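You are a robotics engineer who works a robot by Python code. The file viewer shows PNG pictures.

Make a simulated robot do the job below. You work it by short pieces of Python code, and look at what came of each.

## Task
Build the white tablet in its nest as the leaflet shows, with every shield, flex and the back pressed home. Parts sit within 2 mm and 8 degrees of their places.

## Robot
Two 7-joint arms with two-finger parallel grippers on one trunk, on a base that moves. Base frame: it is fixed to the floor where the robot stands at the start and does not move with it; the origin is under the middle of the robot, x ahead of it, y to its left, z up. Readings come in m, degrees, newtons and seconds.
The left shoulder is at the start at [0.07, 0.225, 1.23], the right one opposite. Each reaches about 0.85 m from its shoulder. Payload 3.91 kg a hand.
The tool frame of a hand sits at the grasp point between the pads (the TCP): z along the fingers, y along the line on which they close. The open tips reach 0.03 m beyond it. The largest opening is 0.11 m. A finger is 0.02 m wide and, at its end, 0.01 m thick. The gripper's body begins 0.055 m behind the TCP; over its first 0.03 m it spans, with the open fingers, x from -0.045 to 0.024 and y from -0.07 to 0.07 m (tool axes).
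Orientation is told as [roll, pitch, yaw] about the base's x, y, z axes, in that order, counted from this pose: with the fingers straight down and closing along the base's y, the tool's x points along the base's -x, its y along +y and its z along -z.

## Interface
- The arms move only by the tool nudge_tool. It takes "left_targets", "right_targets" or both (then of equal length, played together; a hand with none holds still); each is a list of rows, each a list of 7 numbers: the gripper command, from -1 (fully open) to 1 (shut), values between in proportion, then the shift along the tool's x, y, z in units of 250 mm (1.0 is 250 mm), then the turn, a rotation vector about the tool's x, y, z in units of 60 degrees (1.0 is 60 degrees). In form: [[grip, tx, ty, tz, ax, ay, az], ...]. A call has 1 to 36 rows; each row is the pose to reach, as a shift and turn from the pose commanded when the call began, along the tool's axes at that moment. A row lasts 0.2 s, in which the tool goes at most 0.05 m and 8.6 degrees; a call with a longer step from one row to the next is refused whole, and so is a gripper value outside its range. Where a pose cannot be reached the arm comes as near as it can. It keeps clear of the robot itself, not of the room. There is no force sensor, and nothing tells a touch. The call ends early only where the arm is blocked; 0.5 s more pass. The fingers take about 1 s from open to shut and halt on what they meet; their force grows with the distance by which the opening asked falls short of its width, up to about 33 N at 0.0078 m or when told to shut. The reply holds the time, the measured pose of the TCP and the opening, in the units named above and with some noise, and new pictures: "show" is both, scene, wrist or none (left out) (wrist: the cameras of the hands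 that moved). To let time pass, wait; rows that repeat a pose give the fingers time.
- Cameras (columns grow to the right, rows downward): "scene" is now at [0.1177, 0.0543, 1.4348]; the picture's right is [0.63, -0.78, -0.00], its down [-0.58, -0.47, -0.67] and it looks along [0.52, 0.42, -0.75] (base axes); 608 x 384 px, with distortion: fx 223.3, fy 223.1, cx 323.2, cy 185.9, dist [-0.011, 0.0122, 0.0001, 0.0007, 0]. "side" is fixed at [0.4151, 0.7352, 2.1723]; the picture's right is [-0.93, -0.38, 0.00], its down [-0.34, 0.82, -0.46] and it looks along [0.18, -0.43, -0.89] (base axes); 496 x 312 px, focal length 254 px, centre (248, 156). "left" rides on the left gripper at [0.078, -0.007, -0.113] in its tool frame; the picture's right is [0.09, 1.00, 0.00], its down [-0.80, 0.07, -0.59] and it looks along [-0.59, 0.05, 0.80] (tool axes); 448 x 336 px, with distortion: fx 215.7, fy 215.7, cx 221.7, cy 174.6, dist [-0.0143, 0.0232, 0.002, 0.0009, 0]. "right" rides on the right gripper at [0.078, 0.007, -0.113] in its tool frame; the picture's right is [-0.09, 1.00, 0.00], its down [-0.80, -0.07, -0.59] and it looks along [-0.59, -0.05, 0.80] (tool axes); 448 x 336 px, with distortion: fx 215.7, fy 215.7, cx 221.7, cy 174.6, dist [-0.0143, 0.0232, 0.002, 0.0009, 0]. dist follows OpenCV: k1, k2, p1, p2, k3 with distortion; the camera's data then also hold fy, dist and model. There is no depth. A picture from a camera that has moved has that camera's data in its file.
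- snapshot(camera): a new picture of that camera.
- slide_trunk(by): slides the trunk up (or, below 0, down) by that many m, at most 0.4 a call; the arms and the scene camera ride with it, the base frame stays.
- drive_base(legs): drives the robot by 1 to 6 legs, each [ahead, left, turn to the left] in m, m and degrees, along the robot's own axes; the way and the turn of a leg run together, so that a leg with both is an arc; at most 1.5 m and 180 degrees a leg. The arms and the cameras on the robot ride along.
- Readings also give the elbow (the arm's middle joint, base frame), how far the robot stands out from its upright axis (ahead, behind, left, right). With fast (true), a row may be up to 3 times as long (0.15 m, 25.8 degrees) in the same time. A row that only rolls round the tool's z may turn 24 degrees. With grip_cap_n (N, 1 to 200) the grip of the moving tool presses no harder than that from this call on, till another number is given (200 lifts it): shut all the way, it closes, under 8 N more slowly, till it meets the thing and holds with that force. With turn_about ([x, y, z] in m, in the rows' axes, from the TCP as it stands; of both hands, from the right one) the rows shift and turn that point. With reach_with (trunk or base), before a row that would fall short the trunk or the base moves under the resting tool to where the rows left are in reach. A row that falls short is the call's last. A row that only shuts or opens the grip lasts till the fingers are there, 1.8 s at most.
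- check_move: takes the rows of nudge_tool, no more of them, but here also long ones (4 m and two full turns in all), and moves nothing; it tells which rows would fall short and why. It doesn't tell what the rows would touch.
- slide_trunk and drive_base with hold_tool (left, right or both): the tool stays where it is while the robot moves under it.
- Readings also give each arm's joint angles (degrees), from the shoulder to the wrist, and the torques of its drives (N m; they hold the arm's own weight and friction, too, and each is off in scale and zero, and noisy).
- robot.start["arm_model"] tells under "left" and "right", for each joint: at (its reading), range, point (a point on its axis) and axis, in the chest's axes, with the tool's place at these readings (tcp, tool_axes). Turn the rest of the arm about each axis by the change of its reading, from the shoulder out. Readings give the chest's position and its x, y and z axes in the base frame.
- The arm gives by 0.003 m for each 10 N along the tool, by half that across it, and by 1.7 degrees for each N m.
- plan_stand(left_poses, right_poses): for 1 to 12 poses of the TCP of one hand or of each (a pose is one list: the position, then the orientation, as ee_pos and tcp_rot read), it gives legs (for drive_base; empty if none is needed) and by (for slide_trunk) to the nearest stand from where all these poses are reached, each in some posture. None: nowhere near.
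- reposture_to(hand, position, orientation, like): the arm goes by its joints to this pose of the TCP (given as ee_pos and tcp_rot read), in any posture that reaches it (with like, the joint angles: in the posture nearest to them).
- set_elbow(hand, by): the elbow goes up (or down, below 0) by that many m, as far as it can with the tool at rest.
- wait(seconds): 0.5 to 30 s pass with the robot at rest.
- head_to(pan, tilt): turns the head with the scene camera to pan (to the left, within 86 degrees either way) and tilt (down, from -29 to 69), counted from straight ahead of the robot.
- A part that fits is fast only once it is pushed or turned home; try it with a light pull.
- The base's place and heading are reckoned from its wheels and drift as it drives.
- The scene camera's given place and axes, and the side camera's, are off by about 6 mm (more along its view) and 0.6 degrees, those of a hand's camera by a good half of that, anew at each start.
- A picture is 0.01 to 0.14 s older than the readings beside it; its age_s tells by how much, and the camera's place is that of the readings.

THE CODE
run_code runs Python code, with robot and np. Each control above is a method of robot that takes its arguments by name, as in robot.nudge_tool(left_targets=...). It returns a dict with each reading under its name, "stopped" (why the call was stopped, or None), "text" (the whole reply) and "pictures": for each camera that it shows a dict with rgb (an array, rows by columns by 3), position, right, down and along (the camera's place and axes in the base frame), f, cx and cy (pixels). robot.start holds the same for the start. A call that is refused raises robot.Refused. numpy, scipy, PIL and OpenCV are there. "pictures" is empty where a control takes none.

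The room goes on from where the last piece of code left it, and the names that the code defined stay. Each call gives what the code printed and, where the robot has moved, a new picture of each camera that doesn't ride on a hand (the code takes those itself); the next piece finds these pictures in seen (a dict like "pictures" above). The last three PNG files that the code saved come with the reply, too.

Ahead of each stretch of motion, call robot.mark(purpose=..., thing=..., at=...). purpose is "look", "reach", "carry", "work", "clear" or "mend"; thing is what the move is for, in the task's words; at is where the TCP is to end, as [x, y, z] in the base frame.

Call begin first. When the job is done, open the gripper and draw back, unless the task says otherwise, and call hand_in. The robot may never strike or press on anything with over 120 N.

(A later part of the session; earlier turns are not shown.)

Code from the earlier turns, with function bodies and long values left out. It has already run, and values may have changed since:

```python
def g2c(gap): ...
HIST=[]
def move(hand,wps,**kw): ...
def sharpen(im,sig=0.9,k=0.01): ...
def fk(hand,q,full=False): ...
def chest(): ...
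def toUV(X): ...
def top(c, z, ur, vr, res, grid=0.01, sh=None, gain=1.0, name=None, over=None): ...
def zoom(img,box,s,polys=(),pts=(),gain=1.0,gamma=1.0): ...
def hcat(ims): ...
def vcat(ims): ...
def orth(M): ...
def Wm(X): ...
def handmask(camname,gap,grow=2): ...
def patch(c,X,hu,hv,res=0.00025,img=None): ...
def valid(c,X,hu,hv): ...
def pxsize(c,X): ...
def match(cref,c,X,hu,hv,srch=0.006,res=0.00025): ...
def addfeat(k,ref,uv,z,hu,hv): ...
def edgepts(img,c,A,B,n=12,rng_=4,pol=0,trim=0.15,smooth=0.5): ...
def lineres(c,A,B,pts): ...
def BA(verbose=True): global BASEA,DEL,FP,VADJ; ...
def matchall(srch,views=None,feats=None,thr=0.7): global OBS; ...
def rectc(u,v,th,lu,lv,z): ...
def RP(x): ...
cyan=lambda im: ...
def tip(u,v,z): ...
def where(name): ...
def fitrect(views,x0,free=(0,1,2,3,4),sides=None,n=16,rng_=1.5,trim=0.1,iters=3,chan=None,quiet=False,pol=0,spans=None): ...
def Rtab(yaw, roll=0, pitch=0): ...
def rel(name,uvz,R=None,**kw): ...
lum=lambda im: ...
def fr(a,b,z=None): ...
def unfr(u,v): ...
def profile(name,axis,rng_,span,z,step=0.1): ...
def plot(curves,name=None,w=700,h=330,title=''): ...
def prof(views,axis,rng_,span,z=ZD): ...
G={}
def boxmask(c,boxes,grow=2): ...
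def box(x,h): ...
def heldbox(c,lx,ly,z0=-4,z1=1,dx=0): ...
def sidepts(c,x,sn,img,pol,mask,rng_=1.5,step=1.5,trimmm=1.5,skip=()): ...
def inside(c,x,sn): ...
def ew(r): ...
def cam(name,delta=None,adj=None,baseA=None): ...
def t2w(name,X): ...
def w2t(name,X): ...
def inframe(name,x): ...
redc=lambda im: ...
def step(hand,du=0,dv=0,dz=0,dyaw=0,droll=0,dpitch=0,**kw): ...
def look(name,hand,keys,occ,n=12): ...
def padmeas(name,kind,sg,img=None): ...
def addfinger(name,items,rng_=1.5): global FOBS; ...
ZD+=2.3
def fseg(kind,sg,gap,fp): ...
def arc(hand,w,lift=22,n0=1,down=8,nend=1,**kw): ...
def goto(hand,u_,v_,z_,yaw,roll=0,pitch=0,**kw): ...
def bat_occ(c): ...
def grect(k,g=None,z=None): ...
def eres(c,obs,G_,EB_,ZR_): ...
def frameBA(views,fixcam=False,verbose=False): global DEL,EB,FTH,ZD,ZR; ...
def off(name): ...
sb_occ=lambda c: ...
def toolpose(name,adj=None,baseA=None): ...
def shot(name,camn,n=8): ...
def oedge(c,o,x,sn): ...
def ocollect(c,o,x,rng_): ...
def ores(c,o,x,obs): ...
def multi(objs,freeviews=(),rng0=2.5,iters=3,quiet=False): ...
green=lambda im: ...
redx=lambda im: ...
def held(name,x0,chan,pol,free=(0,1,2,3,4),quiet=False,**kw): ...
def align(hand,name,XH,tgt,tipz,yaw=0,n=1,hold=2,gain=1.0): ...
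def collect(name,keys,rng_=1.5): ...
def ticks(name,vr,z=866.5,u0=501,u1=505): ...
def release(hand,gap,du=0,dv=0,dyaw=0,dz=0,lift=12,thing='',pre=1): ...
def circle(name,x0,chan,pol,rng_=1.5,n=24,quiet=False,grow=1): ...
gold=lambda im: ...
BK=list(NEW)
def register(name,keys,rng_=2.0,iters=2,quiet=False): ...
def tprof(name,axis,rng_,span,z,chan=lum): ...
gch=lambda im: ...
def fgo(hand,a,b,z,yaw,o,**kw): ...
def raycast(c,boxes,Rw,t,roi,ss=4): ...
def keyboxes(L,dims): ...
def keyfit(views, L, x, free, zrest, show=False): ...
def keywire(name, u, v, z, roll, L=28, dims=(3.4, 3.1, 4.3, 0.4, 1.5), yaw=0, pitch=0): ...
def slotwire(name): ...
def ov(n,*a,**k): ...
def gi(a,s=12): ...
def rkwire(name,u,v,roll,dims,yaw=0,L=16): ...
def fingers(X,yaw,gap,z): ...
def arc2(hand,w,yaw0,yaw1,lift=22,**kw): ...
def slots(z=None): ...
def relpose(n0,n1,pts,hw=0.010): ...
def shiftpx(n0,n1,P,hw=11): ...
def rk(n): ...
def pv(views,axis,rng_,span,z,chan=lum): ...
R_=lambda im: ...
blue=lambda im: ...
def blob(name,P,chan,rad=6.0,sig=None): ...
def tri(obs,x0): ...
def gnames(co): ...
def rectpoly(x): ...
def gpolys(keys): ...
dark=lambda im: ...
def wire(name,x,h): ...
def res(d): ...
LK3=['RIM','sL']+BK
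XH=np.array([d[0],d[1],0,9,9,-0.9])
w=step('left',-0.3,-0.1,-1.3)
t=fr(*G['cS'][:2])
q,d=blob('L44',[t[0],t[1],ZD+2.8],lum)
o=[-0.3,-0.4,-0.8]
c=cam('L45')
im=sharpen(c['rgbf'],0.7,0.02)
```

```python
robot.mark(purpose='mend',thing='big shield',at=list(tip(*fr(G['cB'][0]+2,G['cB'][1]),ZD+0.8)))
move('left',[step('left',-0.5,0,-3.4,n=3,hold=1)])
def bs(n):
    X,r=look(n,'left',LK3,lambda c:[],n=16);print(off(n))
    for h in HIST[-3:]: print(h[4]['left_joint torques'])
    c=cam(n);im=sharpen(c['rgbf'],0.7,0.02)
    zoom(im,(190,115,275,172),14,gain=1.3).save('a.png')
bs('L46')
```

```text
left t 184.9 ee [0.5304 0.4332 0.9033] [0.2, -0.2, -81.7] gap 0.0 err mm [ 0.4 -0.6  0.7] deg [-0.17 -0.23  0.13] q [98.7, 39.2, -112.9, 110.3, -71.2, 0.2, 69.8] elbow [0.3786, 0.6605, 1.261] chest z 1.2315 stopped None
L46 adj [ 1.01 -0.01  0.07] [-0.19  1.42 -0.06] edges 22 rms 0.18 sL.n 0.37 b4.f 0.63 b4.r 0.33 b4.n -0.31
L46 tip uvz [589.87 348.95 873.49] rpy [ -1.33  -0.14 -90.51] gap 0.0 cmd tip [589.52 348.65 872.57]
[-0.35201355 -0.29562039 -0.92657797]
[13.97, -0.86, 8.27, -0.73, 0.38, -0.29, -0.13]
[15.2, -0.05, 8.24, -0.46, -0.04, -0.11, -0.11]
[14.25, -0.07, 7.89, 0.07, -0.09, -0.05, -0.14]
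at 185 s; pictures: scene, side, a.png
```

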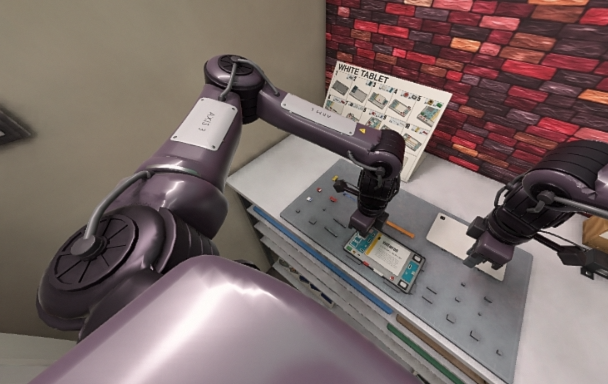

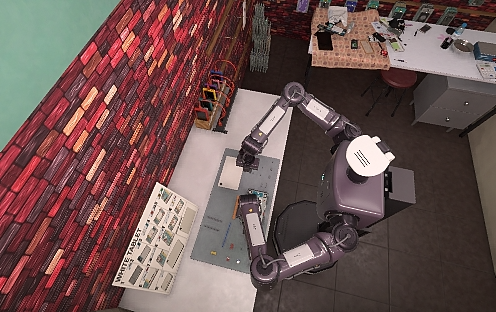

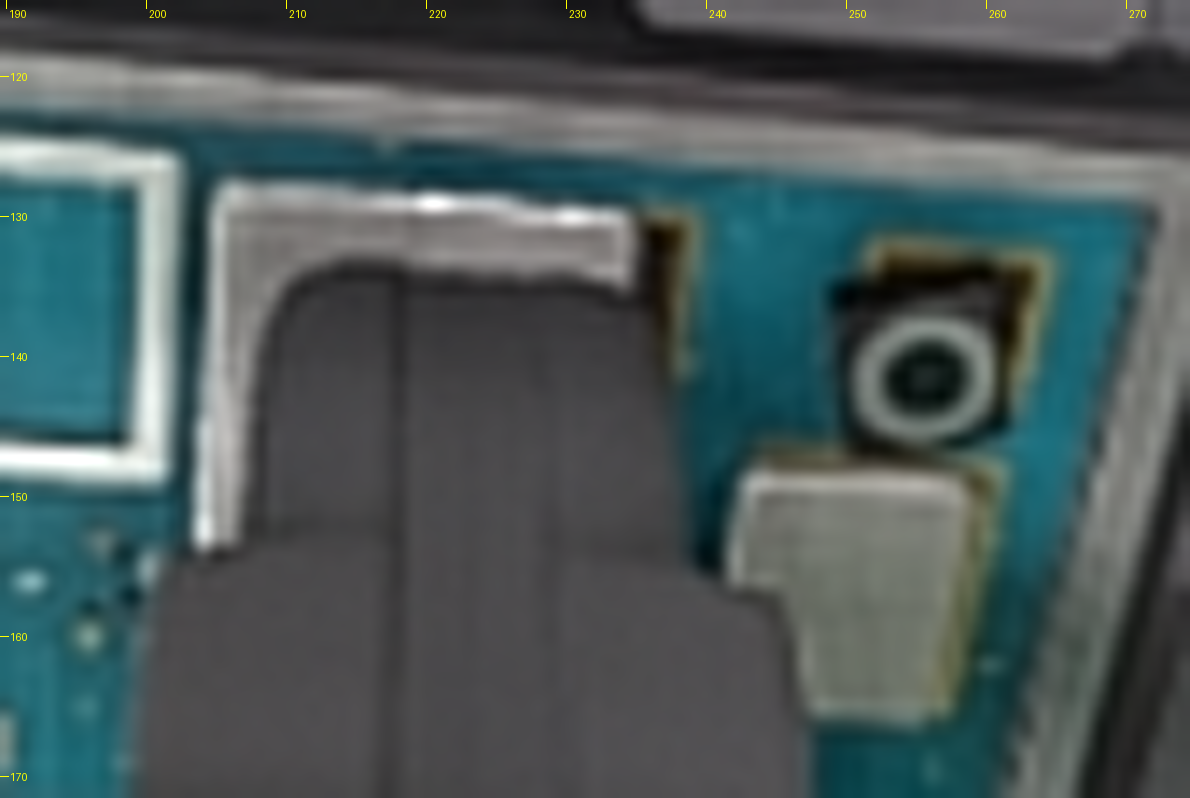

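```python
move('left',[step('left',2.8,-0.3,-0.2,n=4,hold=1)])
bs('L47')
```

```text
left t 189.4 ee [0.5325 0.4335 0.9029] [0.1, -0.1, -81.7] gap 0.0 err mm [-0.3 -0.4  0.5] deg [-0.08 -0.11  0.13] q [98.7, 38.8, -112.8, 109.5, -71.3, 0.5, 69.4] elbow [0.3776, 0.6561, 1.2647] chest z 1.2315 stopped None
L47 adj [0.08 0.22 0.52] [-0.36  0.02  0.44] edges 23 rms 0.13 b4.r 0.40 dC.r 0.33
L47 tip uvz [592.26 348.65 874.37] rpy [ -0.02  -0.44 -90.  ] gap 0.0 cmd tip [592.32 348.35 872.37]
[ 0.06021949 -0.29459912 -2.00413786]
[15.2, -0.05, 8.24, -0.46, -0.04, -0.11, -0.11]
[14.25, -0.07, 7.89, 0.07, -0.09, -0.05, -0.14]
[13.69, -1.06, 7.69, -0.64, 0.07, 0.01, -0.16]
at 190 s; pictures: scene, side, a.png
```

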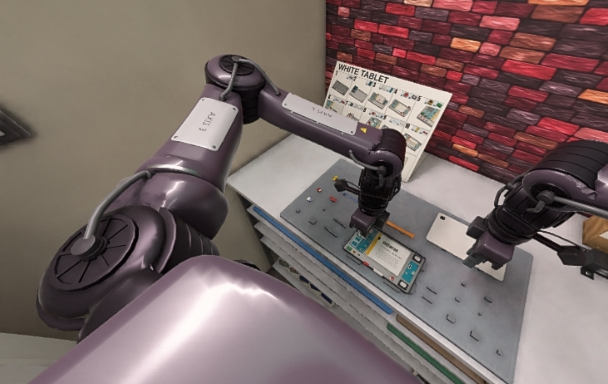

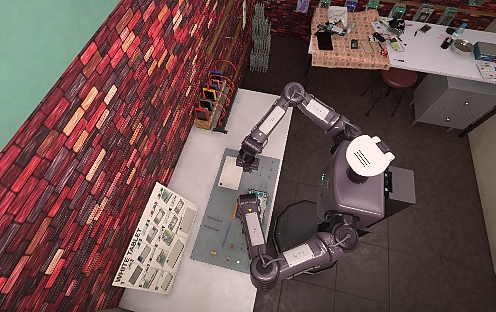

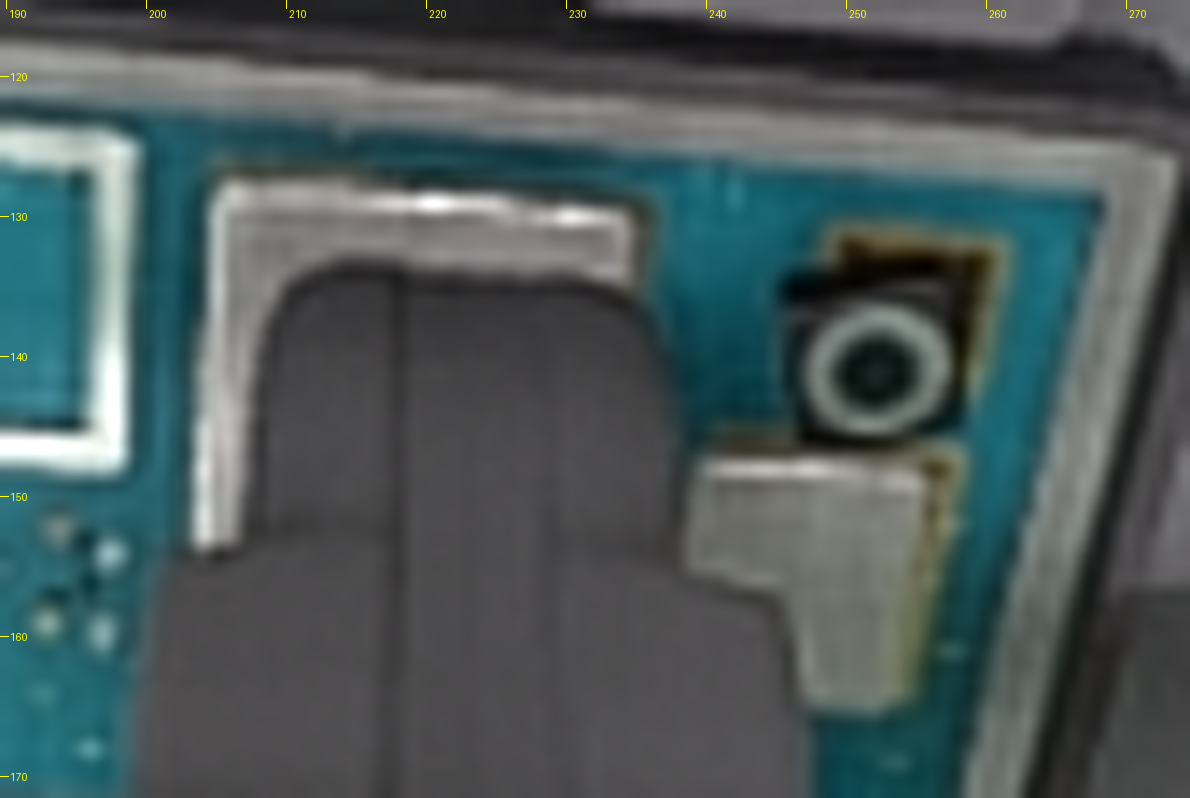

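```python
robot.mark(purpose='work',thing='big shield',at=list(tip(*fr(G['cB'][0]+2,G['cB'][1]),ZD+0.3)))
move('left',[step('left',0.2,0.1,-4.0,n=3,hold=2)])
bs('L48')
def force(hand,i0,i1):
    h0,h1=HIST[i0][4],HIST[i1][4];dq=np.array(h1[hand+'_joint torques'])-np.array(h0[hand+'_joint torques'])
    T,Am,pts,axs=fk(hand,np.array(h1[hand+'_joint angles']),True);cp,cR=chest();tp_=T+Am@[0,0,.03]
    J=np.cross(axs,tp_-pts);F=np.linalg.lstsq(J,dq,rcond=None)[0];return toUV(cR@F).round(1)
print(force('left',-4,-1),force('left',-4,-2),force('left',-4,-3))
```

```text
left t 190.6 ee [0.5328 0.4334 0.9027] [0.2, -0.2, -81.6] gap 0.0 err mm [-0.2 -0.7  4.3] deg [-0.17 -0.23  0.23] q [98.5, 38.9, -112.8, 109.4, -71.2, 0.3, 69.2] elbow [0.3764, 0.6604, 1.2612] chest z 1.2313 stopped None
L48 adj [0.14 0.41 0.73] [-0.35  0.1   0.33] edges 23 rms 0.15 dC.r 0.38
L48 tip uvz [592.49 348.52 874.18] rpy [  0.07  -0.51 -90.07] gap 0.0 cmd tip [592.52 348.45 868.37]
[ 0.0321415  -0.07124486 -5.81288063]
[14.25, -0.07, 7.89, 0.07, -0.09, -0.05, -0.14]
[13.69, -1.06, 7.69, -0.64, 0.07, 0.01, -0.16]
[10.69, -1.19, 5.18, -0.72, 0.28, -0.21, -0.16]
[  1.4  -2.  -14.1] [ 0.6 -1.8 -4.7] [-1.1 -0.3 -1.3]
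at 191 s; pictures: scene, side, a.png
```

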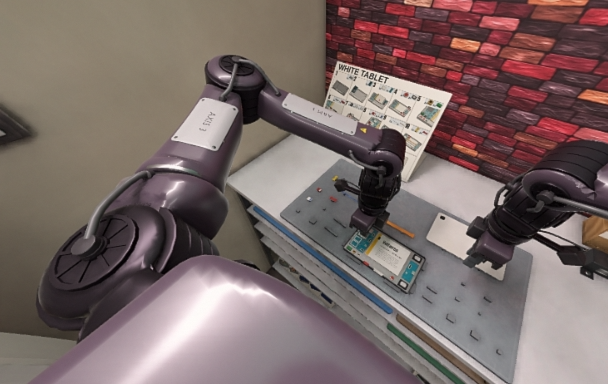

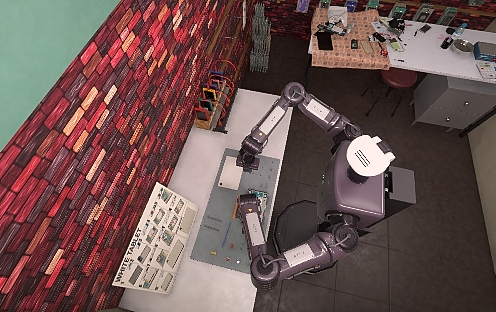

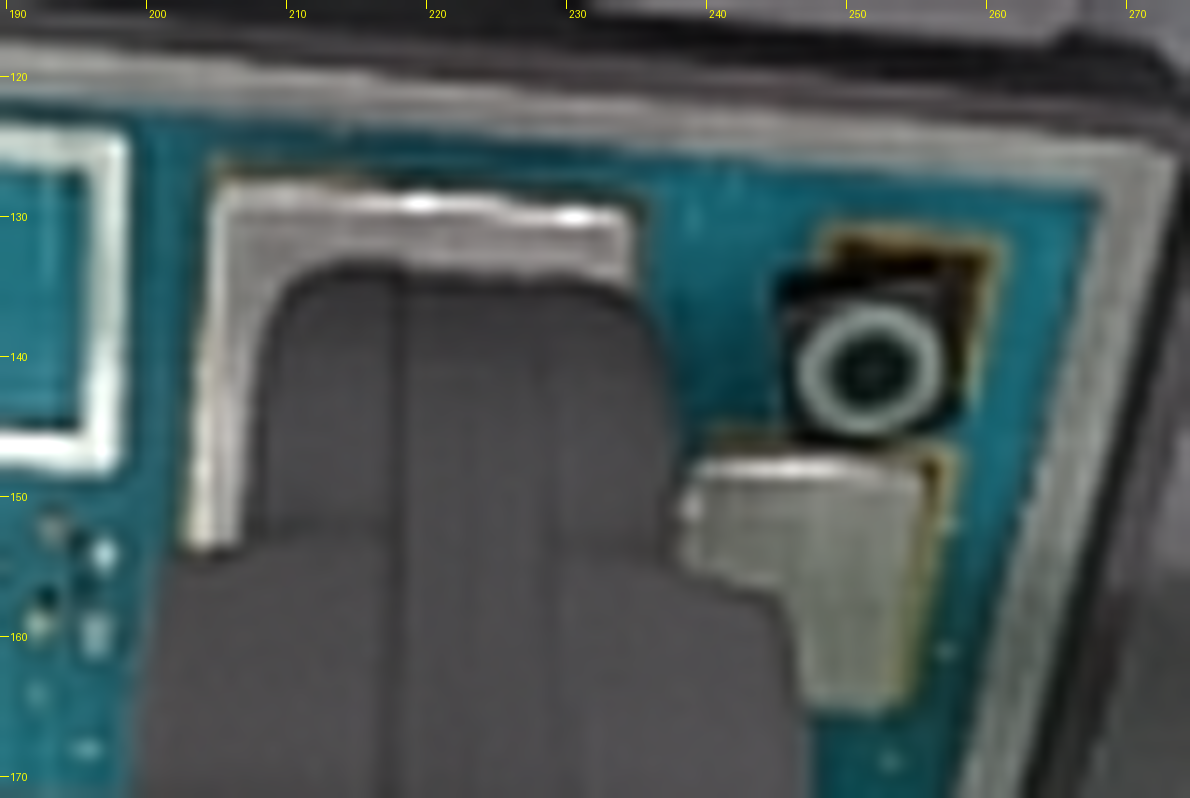

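```python
move('left',[step('left',0,0,4.0,n=2),step('left',-1.6,0,4.0,n=2,hold=1)])
bs('L49');print(force('left',-5,-1))
```

```text
left t 195.0 ee [0.5321 0.4333 0.9029] [0.2, -0.2, -81.6] gap 0.0 err mm [ 0.7 -0.5  0.5] deg [-0.17 -0.23  0.23] q [98.6, 39.1, -112.7, 109.9, -71.2, 0.2, 69.5] elbow [0.3765, 0.6591, 1.2618] chest z 1.2322 stopped None
L49 adj [0.99 0.44 0.4 ] [-0.32  1.28 -0.18] edges 23 rms 0.20 sL.n 0.37 b4.f 0.66 b4.n -0.42 dC.r 0.33
L49 tip uvz [592.37 348.31 873.55] rpy [ -1.1   -0.37 -90.54] gap 0.0 cmd tip [590.92 348.45 872.37]
[-1.44330305  0.14264578 -1.17989   ]
[13.69, -1.06, 7.69, -0.64, 0.07, 0.01, -0.16]
[10.69, -1.19, 5.18, -0.72, 0.28, -0.21, -0.16]
[12.44, -0.18, 6.73, 0.49, -0.13, 0.08, -0.12]
[-2.  -0.5 -5.3]
at 195 s; pictures: scene, side, a.png
```

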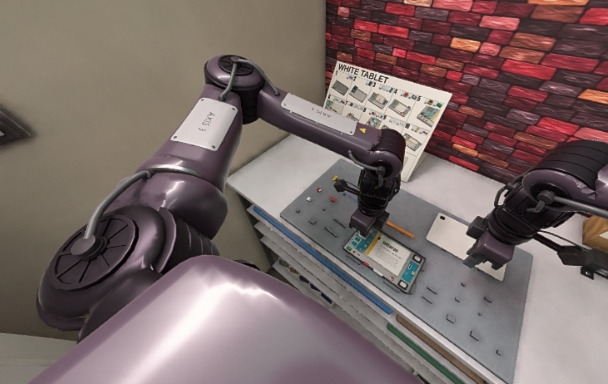

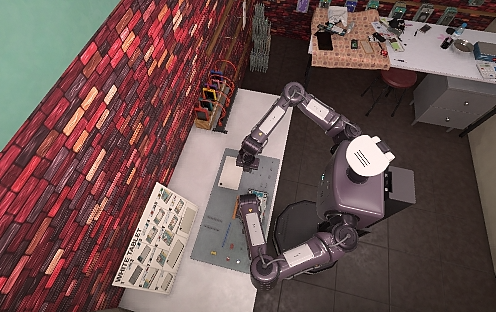

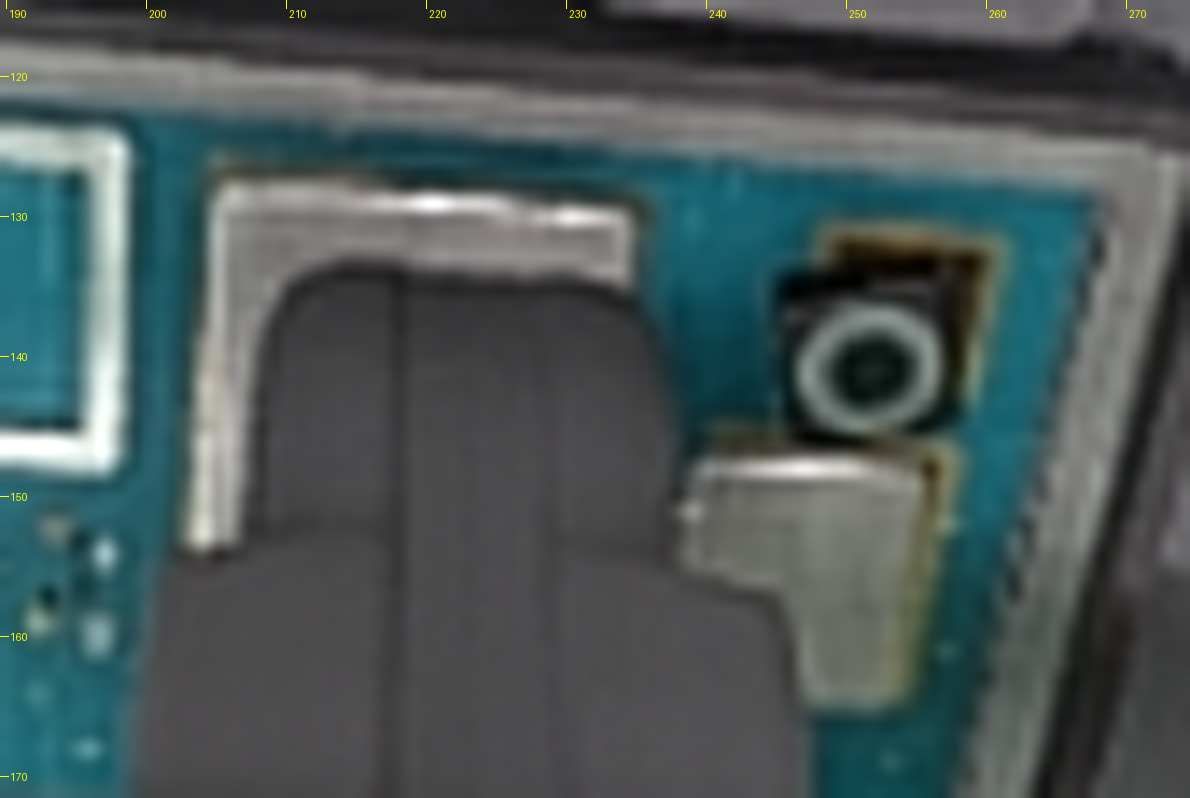

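```python
robot.mark(purpose='work',thing='small shield',at=list(tip(*fr(41.5,62.5),ZD+1.2)))
o=[-0.3,-0.2,-0.6]
move('left',[step('left',0,0,2.2,n=2),step('left',4,-4,7,n=1),fgo('left',38,61.8,6.5,-90,o,n=2),fgo('left',40.5,61.8,3.5,-90,o,n=1,hold=1)])
def bs(n,box=(170,112,260,180),s=13):
    X,r=look(n,'left',LK3,lambda c:[],n=16);print(off(n),'frame',unfr(*X[:2]).round(2),round(X[2]-ZD,2))
    c=cam(n);im=sharpen(c['rgbf'],0.7,0.02)
    zoom(im,box,s,gain=1.3).save('a.png')
bs('L50',(165,100,255,180))
```

```text
left t 197.0 ee [0.555  0.4241 0.9057] [0.0, -0.1, -81.6] gap 0.0 err mm [ 0.3 -1.9  0. ] deg [-0.1  -0.01  0.23] q [98.3, 35.1, -112.7, 104.3, -70.8, 2.0, 68.2] elbow [0.3924, 0.6448, 1.2647] chest z 1.2345 stopped None
L50 adj [ 1.07  0.72 -0.5 ] [-0.38  1.07 -0.05] edges 30 rms 0.19 RIM.f -0.58 sL.n 0.38 b2.r 0.57 b4.f 0.44
L50 tip uvz [613.26 336.73 875.28] rpy [ -1.09  -0.32 -90.5 ] gap 0.0 cmd tip [612.77 337.22 875.67]
[-0.48407267  0.49312498  0.38841772] frame [40.69 61.11] 2.51
at 197 s; pictures: scene, side, a.png
```

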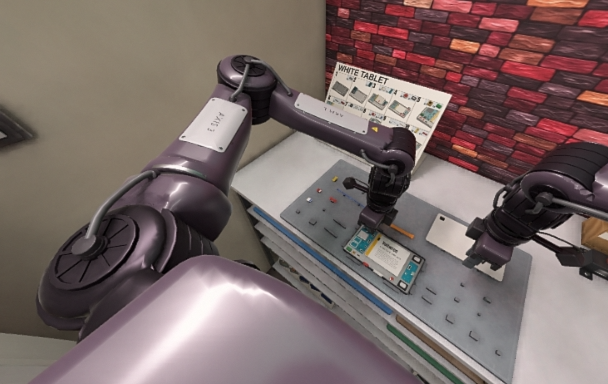

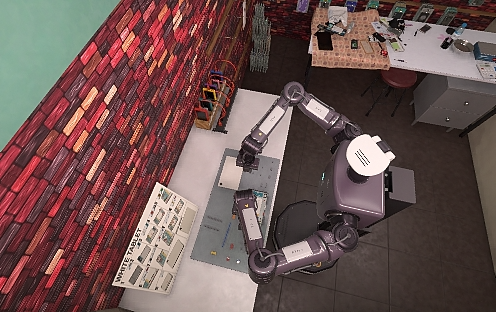

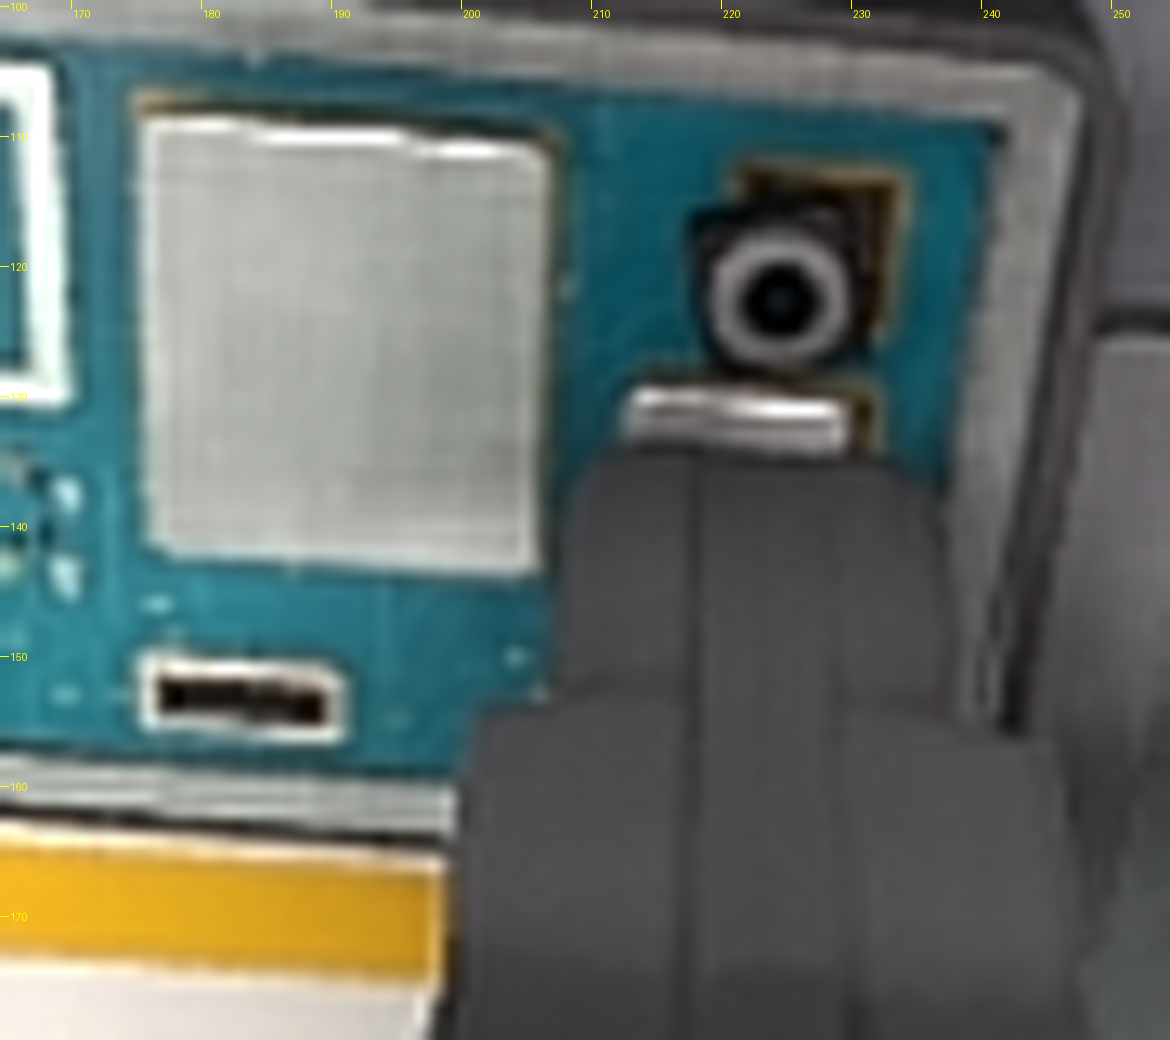

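```python
i0=len(HIST)-1
move('left',[step('left',0,0,-3.1,n=3,hold=1),step('left',1.5,0.7,-3.2,n=3,hold=1)])
bs('L51',(165,100,255,180));print(force('left',i0,-1))
```

```text
left t 198.7 ee [0.5551 0.4256 0.9039] [0.0, -0.2, -81.7] gap 0.0 err mm [-1.  -1.3  1.4] deg [-0.2  -0.03  0.13] q [98.0, 35.2, -112.8, 104.0, -70.6, 1.8, 67.8] elbow [0.3919, 0.6441, 1.2655] chest z 1.2345 stopped None
L51 adj [ 0.69  0.58 -0.92] [-0.47  0.78 -0.02] edges 30 rms 0.17 RIM.f -0.33 b2.r 0.37 b4.f 0.49
L51 tip uvz [613.84 337.36 873.47] rpy [ -0.85  -0.55 -90.45] gap 0.0 cmd tip [614.27 337.92 872.47]
[ 0.43400089  0.56141274 -1.00689022] frame [41.27 61.75] 0.71
[-0.4  2.2 -1.3]
at 199 s; pictures: scene, side, a.png
```

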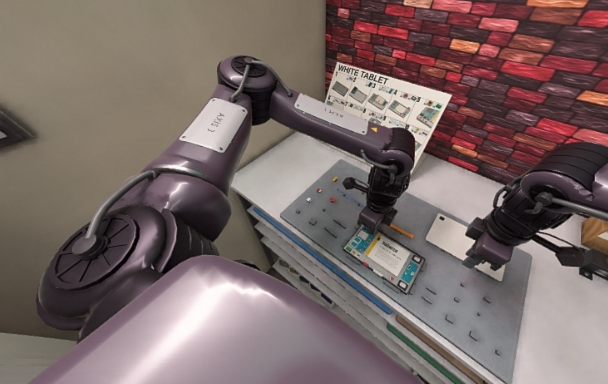

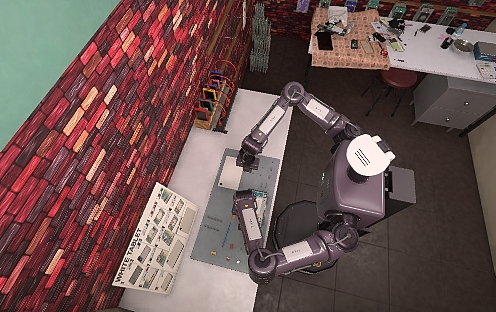

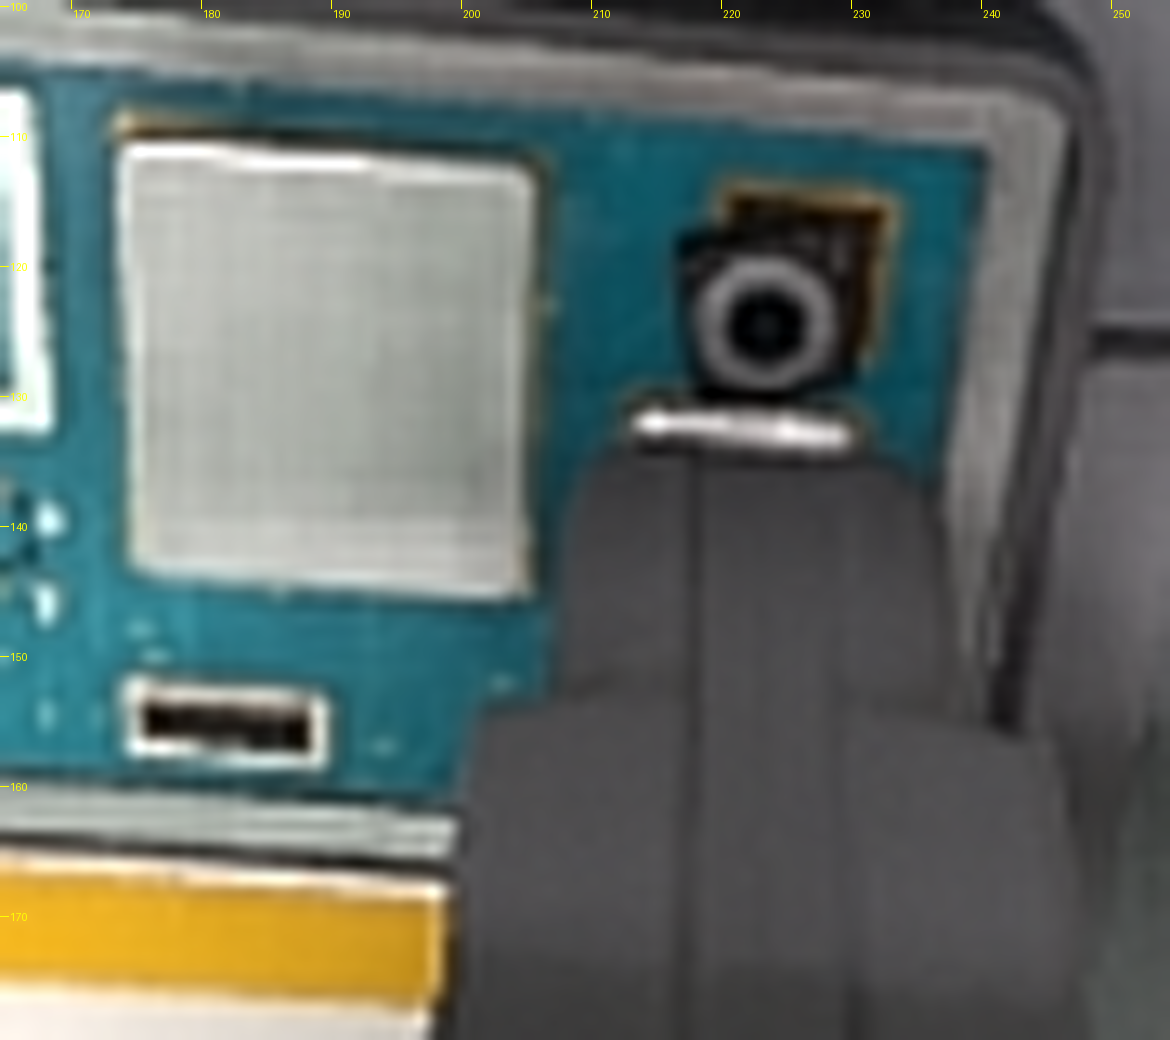

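```python
move('left',[step('left',0,0,-4.6,n=3,hold=2)])
bs('L52',(165,100,255,180));print(force('left',i0,-1))
```

```text
left t 199.9 ee [0.5555 0.4248 0.904 ] [0.2, -0.1, -81.7] gap 0.0 err mm [-0.6 -2.1  6.1] deg [-0.07 -0.21  0.13] q [97.8, 35.0, -112.7, 103.6, -70.6, 1.8, 67.6] elbow [0.3894, 0.644, 1.2646] chest z 1.2353 stopped None
L52 adj [ 0.13  1.3  -0.09] [-0.18 -0.01  0.33] edges 30 rms 0.11 b2.n 0.40 b2.l 0.39 b4.r 0.33
L52 tip uvz [614.06 337.71 874.34] rpy [  0.17  -0.28 -90.08] gap 0.0 cmd tip [614.27 337.92 867.87]
[ 0.20794072  0.21221251 -6.47138462] frame [41.49 62.1 ] 1.57
[  1.7   0.3 -12.6]
at 200 s; pictures: scene, side, a.png
```

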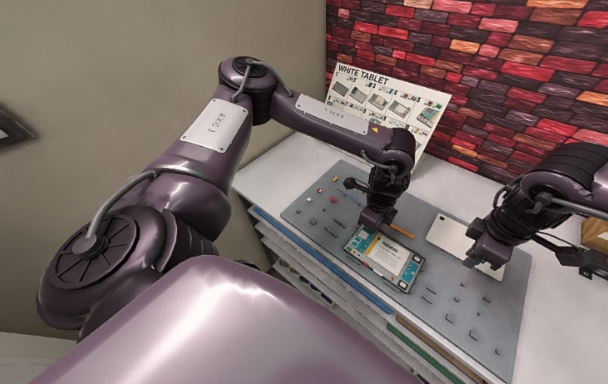

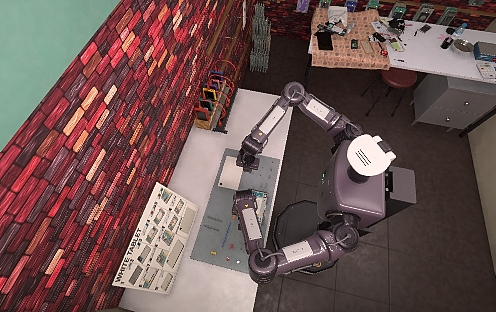

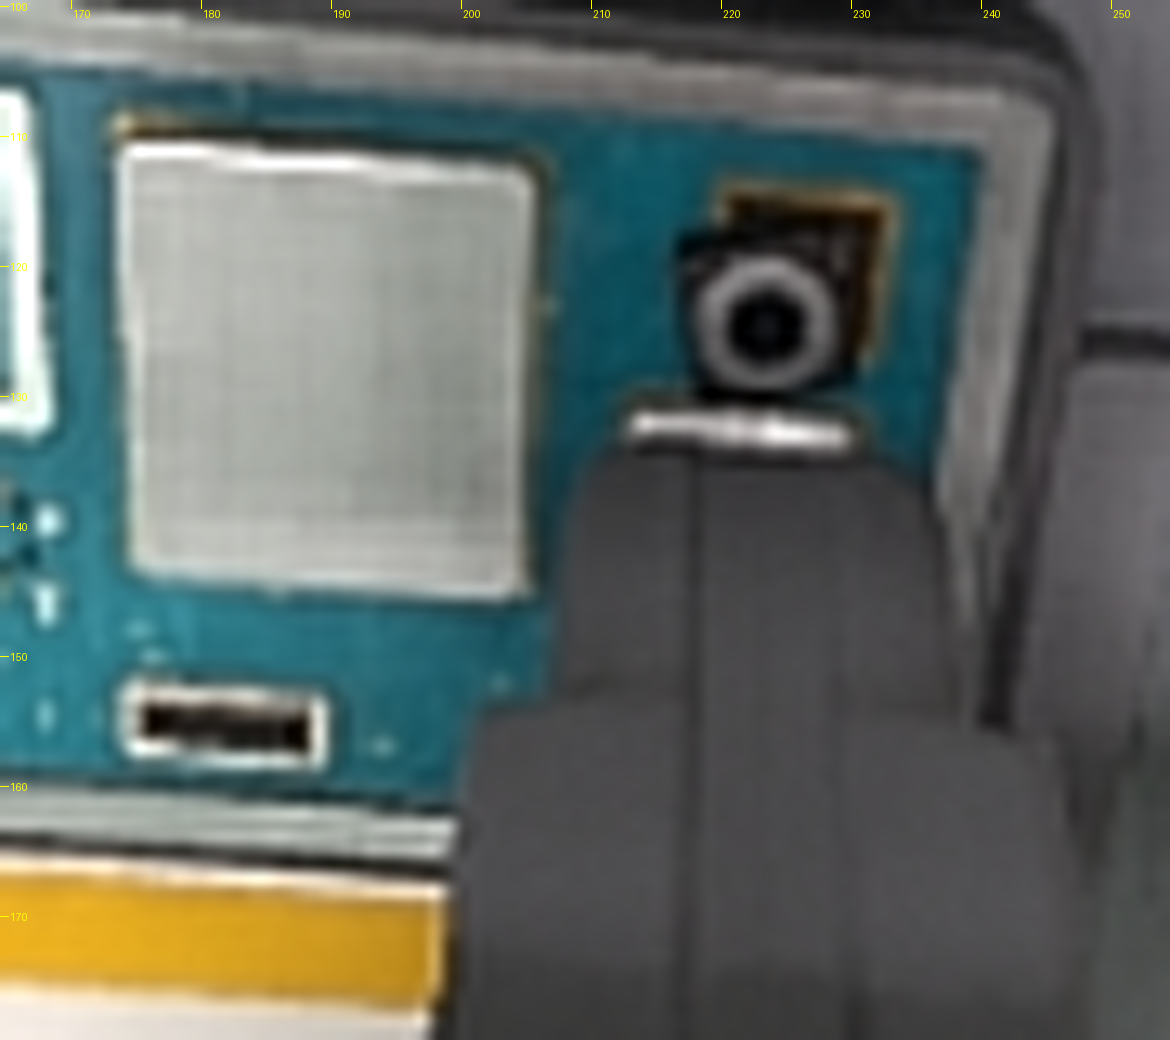

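```python
move('left',[step('left',0,0,4.6,n=2),step('left',0,1.7,4.8,n=2),step('left',0,1.7,7.5,n=3)])
bs('L53',(165,100,255,180));print(force('left',i0,-1))
c=cam('L53')
def camfit(n,x0=None):
    t=fr(*G['cS'][:2]);q,d=blob(n,[t[0]-.8,t[1]-1,ZD+2.8],lum);print('ring offset',d+[-.8,-1])
    return top(cam(n),(ZD+2.0)/1e3,(0.603,0.626),(0.345,0.368),0.00004,grid=0.005,gain=2.2,over=gpolys(['cM','cS']))
hcat([camfit('L52'),camfit('L47')]).save('b.png')
```

```text
left t 201.7 ee [0.5551 0.4285 0.9051] [0.0, -0.1, -81.6] gap 0.0 err mm [-0.7 -0.1 -0.3] deg [-0.1  -0.01  0.23] q [98.1, 35.6, -112.5, 104.2, -71.0, 1.9, 67.7] elbow [0.3911, 0.6484, 1.264] chest z 1.2348 stopped None
L53 adj [-0.19 -0.01  0.31] [-0.36  0.08  0.23] edges 30 rms 0.14 b2.l 0.33 b4.r 0.55
L53 tip uvz [613.39 340.06 875.97] rpy [ -0.06  -0.47 -90.12] gap 0.0 cmd tip [614.27 339.62 875.37]
[ 0.88666972 -0.44302759 -0.60081941] frame [40.79 64.45] 3.2
[0.  0.7 1.3]
ring offset [-1.4 -1.4]
ring offset [-1.2 -1.4]
at 202 s; pictures: scene, side, a.png, b.png
```

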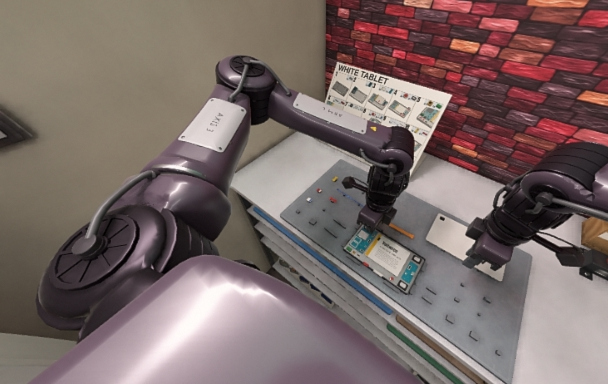

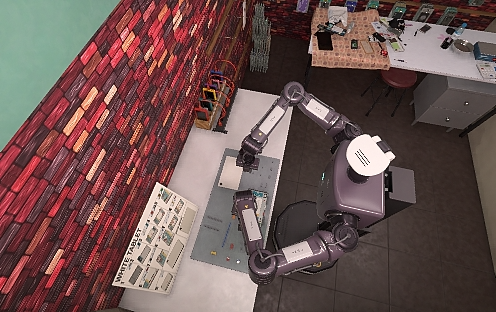

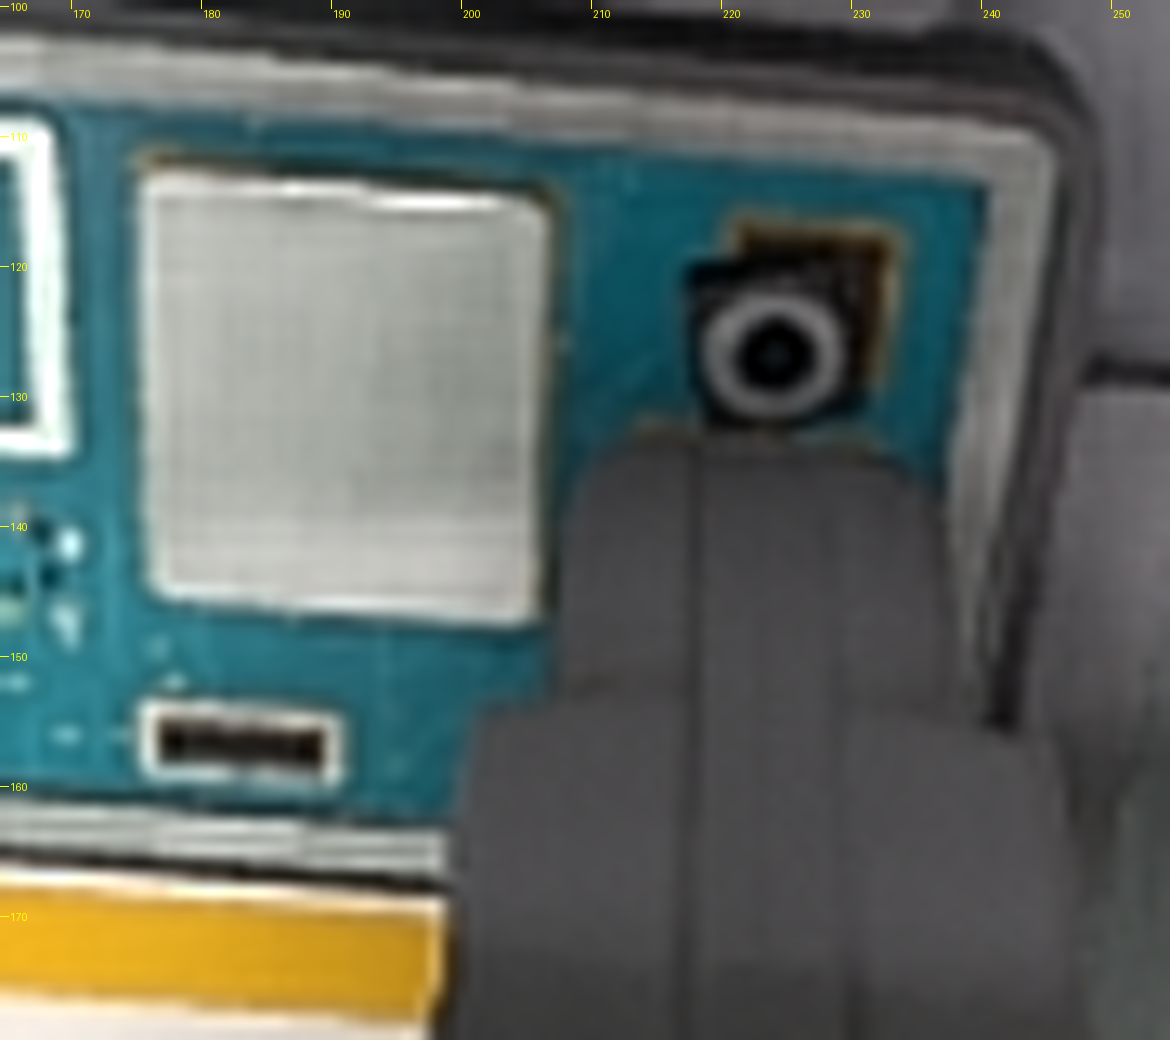

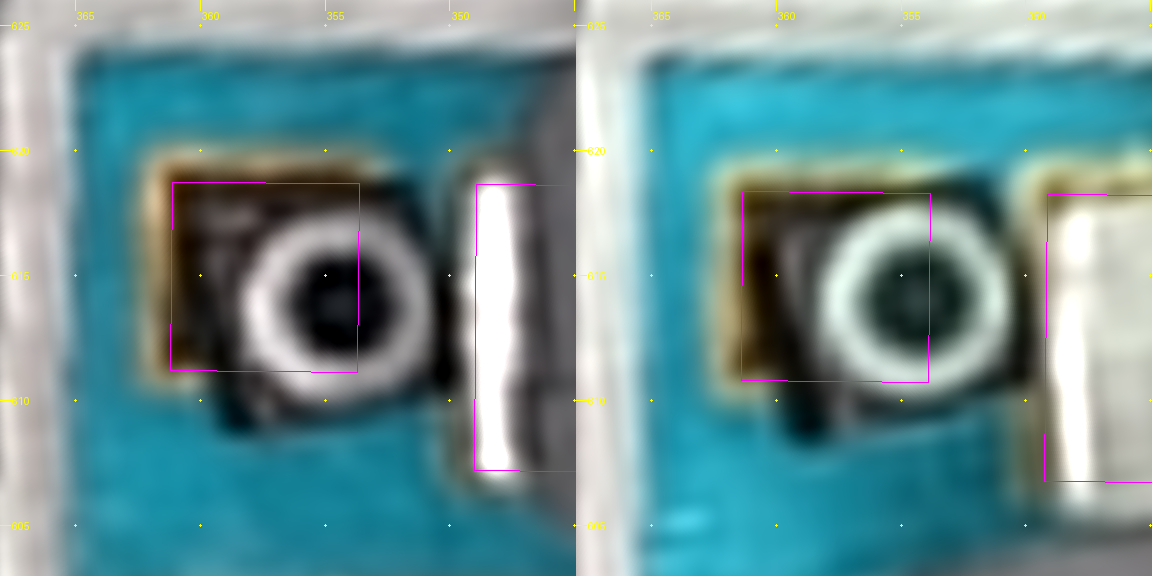

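```python
robot.mark(purpose='mend',thing='rear camera',at=list(tip(*fr(42.3,75),ZD+3.2)))
o=[0.2,-0.3,-0.7]
i0=len(HIST)-1
move('left',[fgo('left',41,65.5,6.5,-90,o,n=1),fgo('left',41.0,73.8,6.5,-90,o,n=2),fgo('left',41.0,73.8,2.3,-90,o,n=3,hold=1)])
bs('L54',(165,100,255,180));print(force('left',i0,-1))
```

```text
left t 203.2 ee [0.5543 0.4373 0.9052] [0.1, -0.1, -81.6] gap 0.0 err mm [ 0.3 -0.7  0.8] deg [-0.08 -0.11  0.23] q [98.3, 37.2, -112.7, 104.7, -71.0, 1.7, 66.4] elbow [0.3843, 0.6549, 1.2654] chest z 1.2349 stopped None
L54 adj [0.24 1.11 1.18] [-0.11  0.41  0.04] edges 29 rms 0.16 b2.n 0.36 b2.l 0.47 b4.r 0.44
L54 tip uvz [614.59 350.14 877.13] rpy [ -0.29  -0.18 -90.35] gap 0.0 cmd tip [613.88 349.12 874.37]
[-0.70669408 -1.02047048 -2.76034004] frame [41.9  74.53] 4.36
[-1.6  0.7 -0.3]
at 203 s; pictures: scene, side, a.png
```

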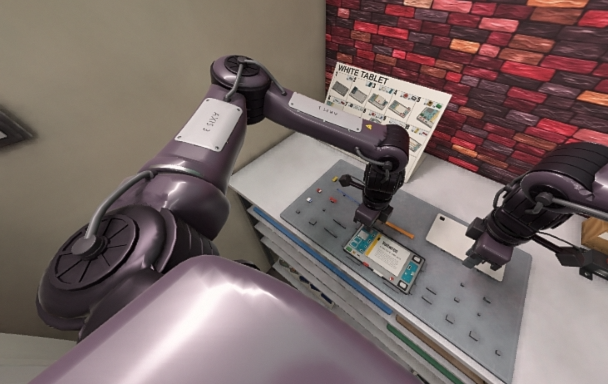

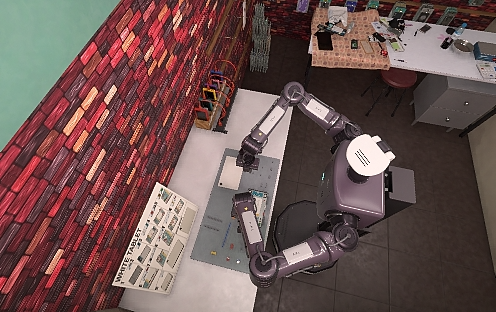

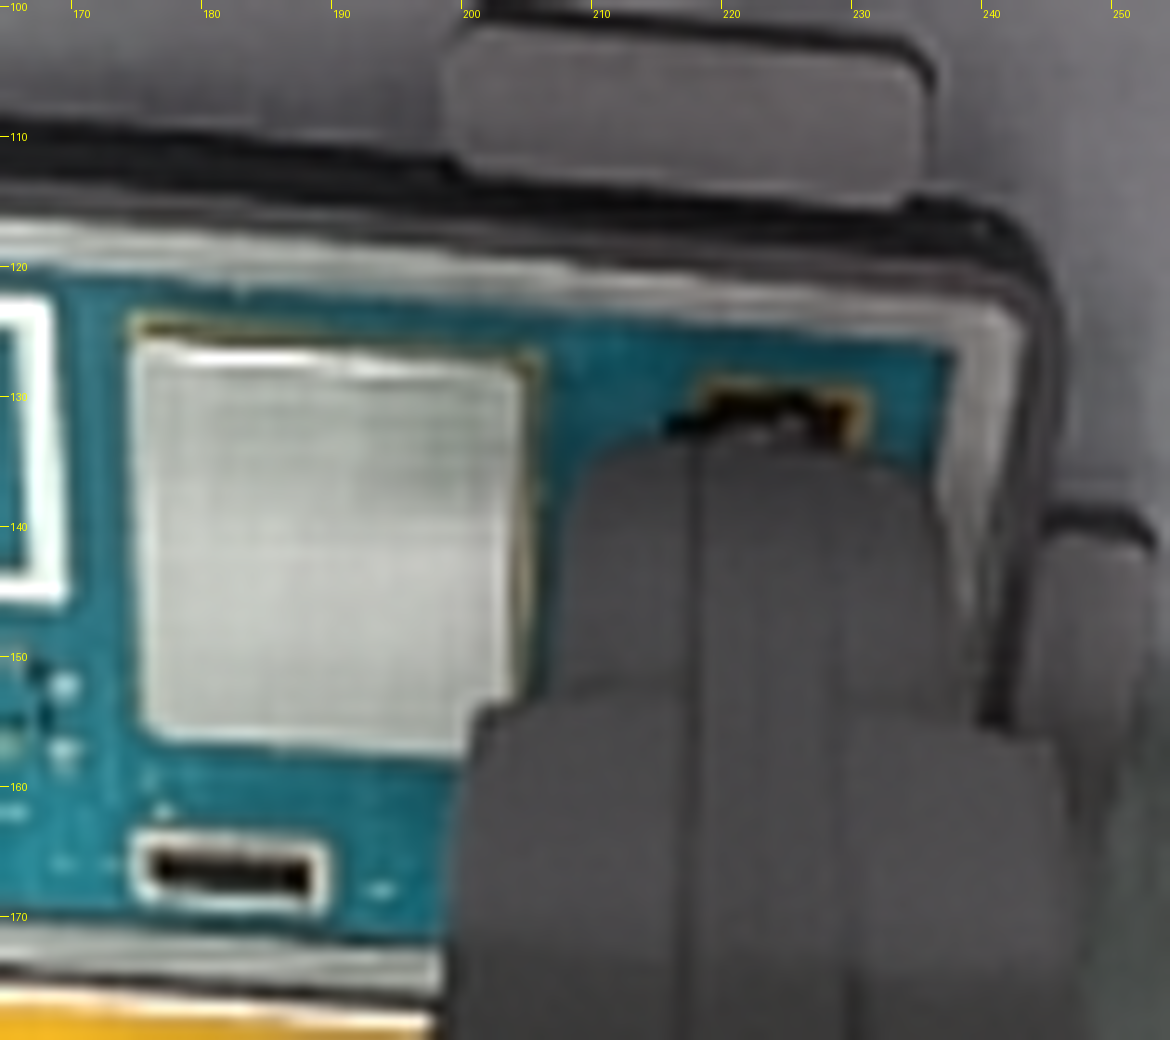

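```python
for i in range(-9,0): print(i,HIST[i][4]['left_joint torques'],round(toUV(HIST[i][1]+HIST[i][2]@[0,0,.03])[2]*1e3-ZD,2),force('left',-5,i))
tq=np.array([robot.snapshot(camera='left').get('left_joint torques',[np.nan]*7) for _ in range(8)]);print(tq.mean(0).round(2),tq.std(0).round(2))
```

```text
-9 [14.25, -0.07, 7.89, 0.07, -0.09, -0.05, -0.14] -0.2 [-2.   1.2  0. ]
-8 [13.69, -1.06, 7.69, -0.64, 0.07, 0.01, -0.16] -0.4 [-0.4 -0.3 -3.4]
-7 [10.69, -1.19, 5.18, -0.72, 0.28, -0.21, -0.16] -4.4 [  0.4  -0.5 -12.8]
-6 [12.44, -0.18, 6.73, 0.49, -0.13, 0.08, -0.12] -0.4 [-2.9  1.  -4. ]
-5 [15.14, -0.95, 8.5, -0.83, 0.1, -0.07, -0.11] 2.9 [0. 0. 0.]
-4 [14.45, 0.23, 7.31, -0.72, -0.08, -0.16, -0.17] -0.3 [-0.4  2.2 -1.3]
-3 [11.16, -1.04, 4.87, -1.31, 0.32, -0.21, -0.1] -4.9 [  1.7   0.3 -12.6]
-2 [15.76, -0.79, 8.5, -1.01, -0.05, -0.05, -0.16] 2.6 [0.  0.7 1.3]
-1 [15.04, -0.28, 7.93, -0.29, -0.13, 0.04, -0.12] 1.6 [-1.6  1.4  1.1]
[nan nan nan nan nan nan nan] [nan nan nan nan nan nan nan]
at 203 s; pictures: none, as the robot has not moved
```

```python
iL50=len(HIST)-5
move('left',[step('left',-0.3,-0.2,-1.2,n=2,hold=1)])
bs('L55',(195,115,255,150),18);print(force('left',iL50,-1),HIST[-1][4]['left_joint torques'])
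```

```text
left t 204.1 ee [0.5545 0.4373 0.9053] [0.2, 0.0, -81.7] gap 0.0 err mm [ 0.8 -0.4  2.1] deg [ 0.03 -0.2   0.13] q [98.3, 37.1, -112.7, 104.6, -71.1, 1.6, 66.5] elbow [0.3843, 0.6544, 1.2637] chest z 1.2349 stopped None
L55 adj [1.35 1.33 0.58] [-0.06  0.96 -0.02] edges 29 rms 0.20 sL.n 0.31 b2.n 0.38 b2.l 0.34 b4.f 0.37 b4.r 0.47 dC.n 0.31
L55 tip uvz [614.97 350.02 876.36] rpy [ -0.78   0.11 -90.47] gap 0.0 cmd tip [613.58 348.92 873.17]
[-1.38314725 -1.1007894  -3.19182796] frame [42.28 74.41] 3.59
[-1.7 -0.7 -3.6] [13.42, -1.46, 7.07, 0.05, 0.27, 0.27, -0.06]
at 204 s; pictures: scene, side, a.png
```

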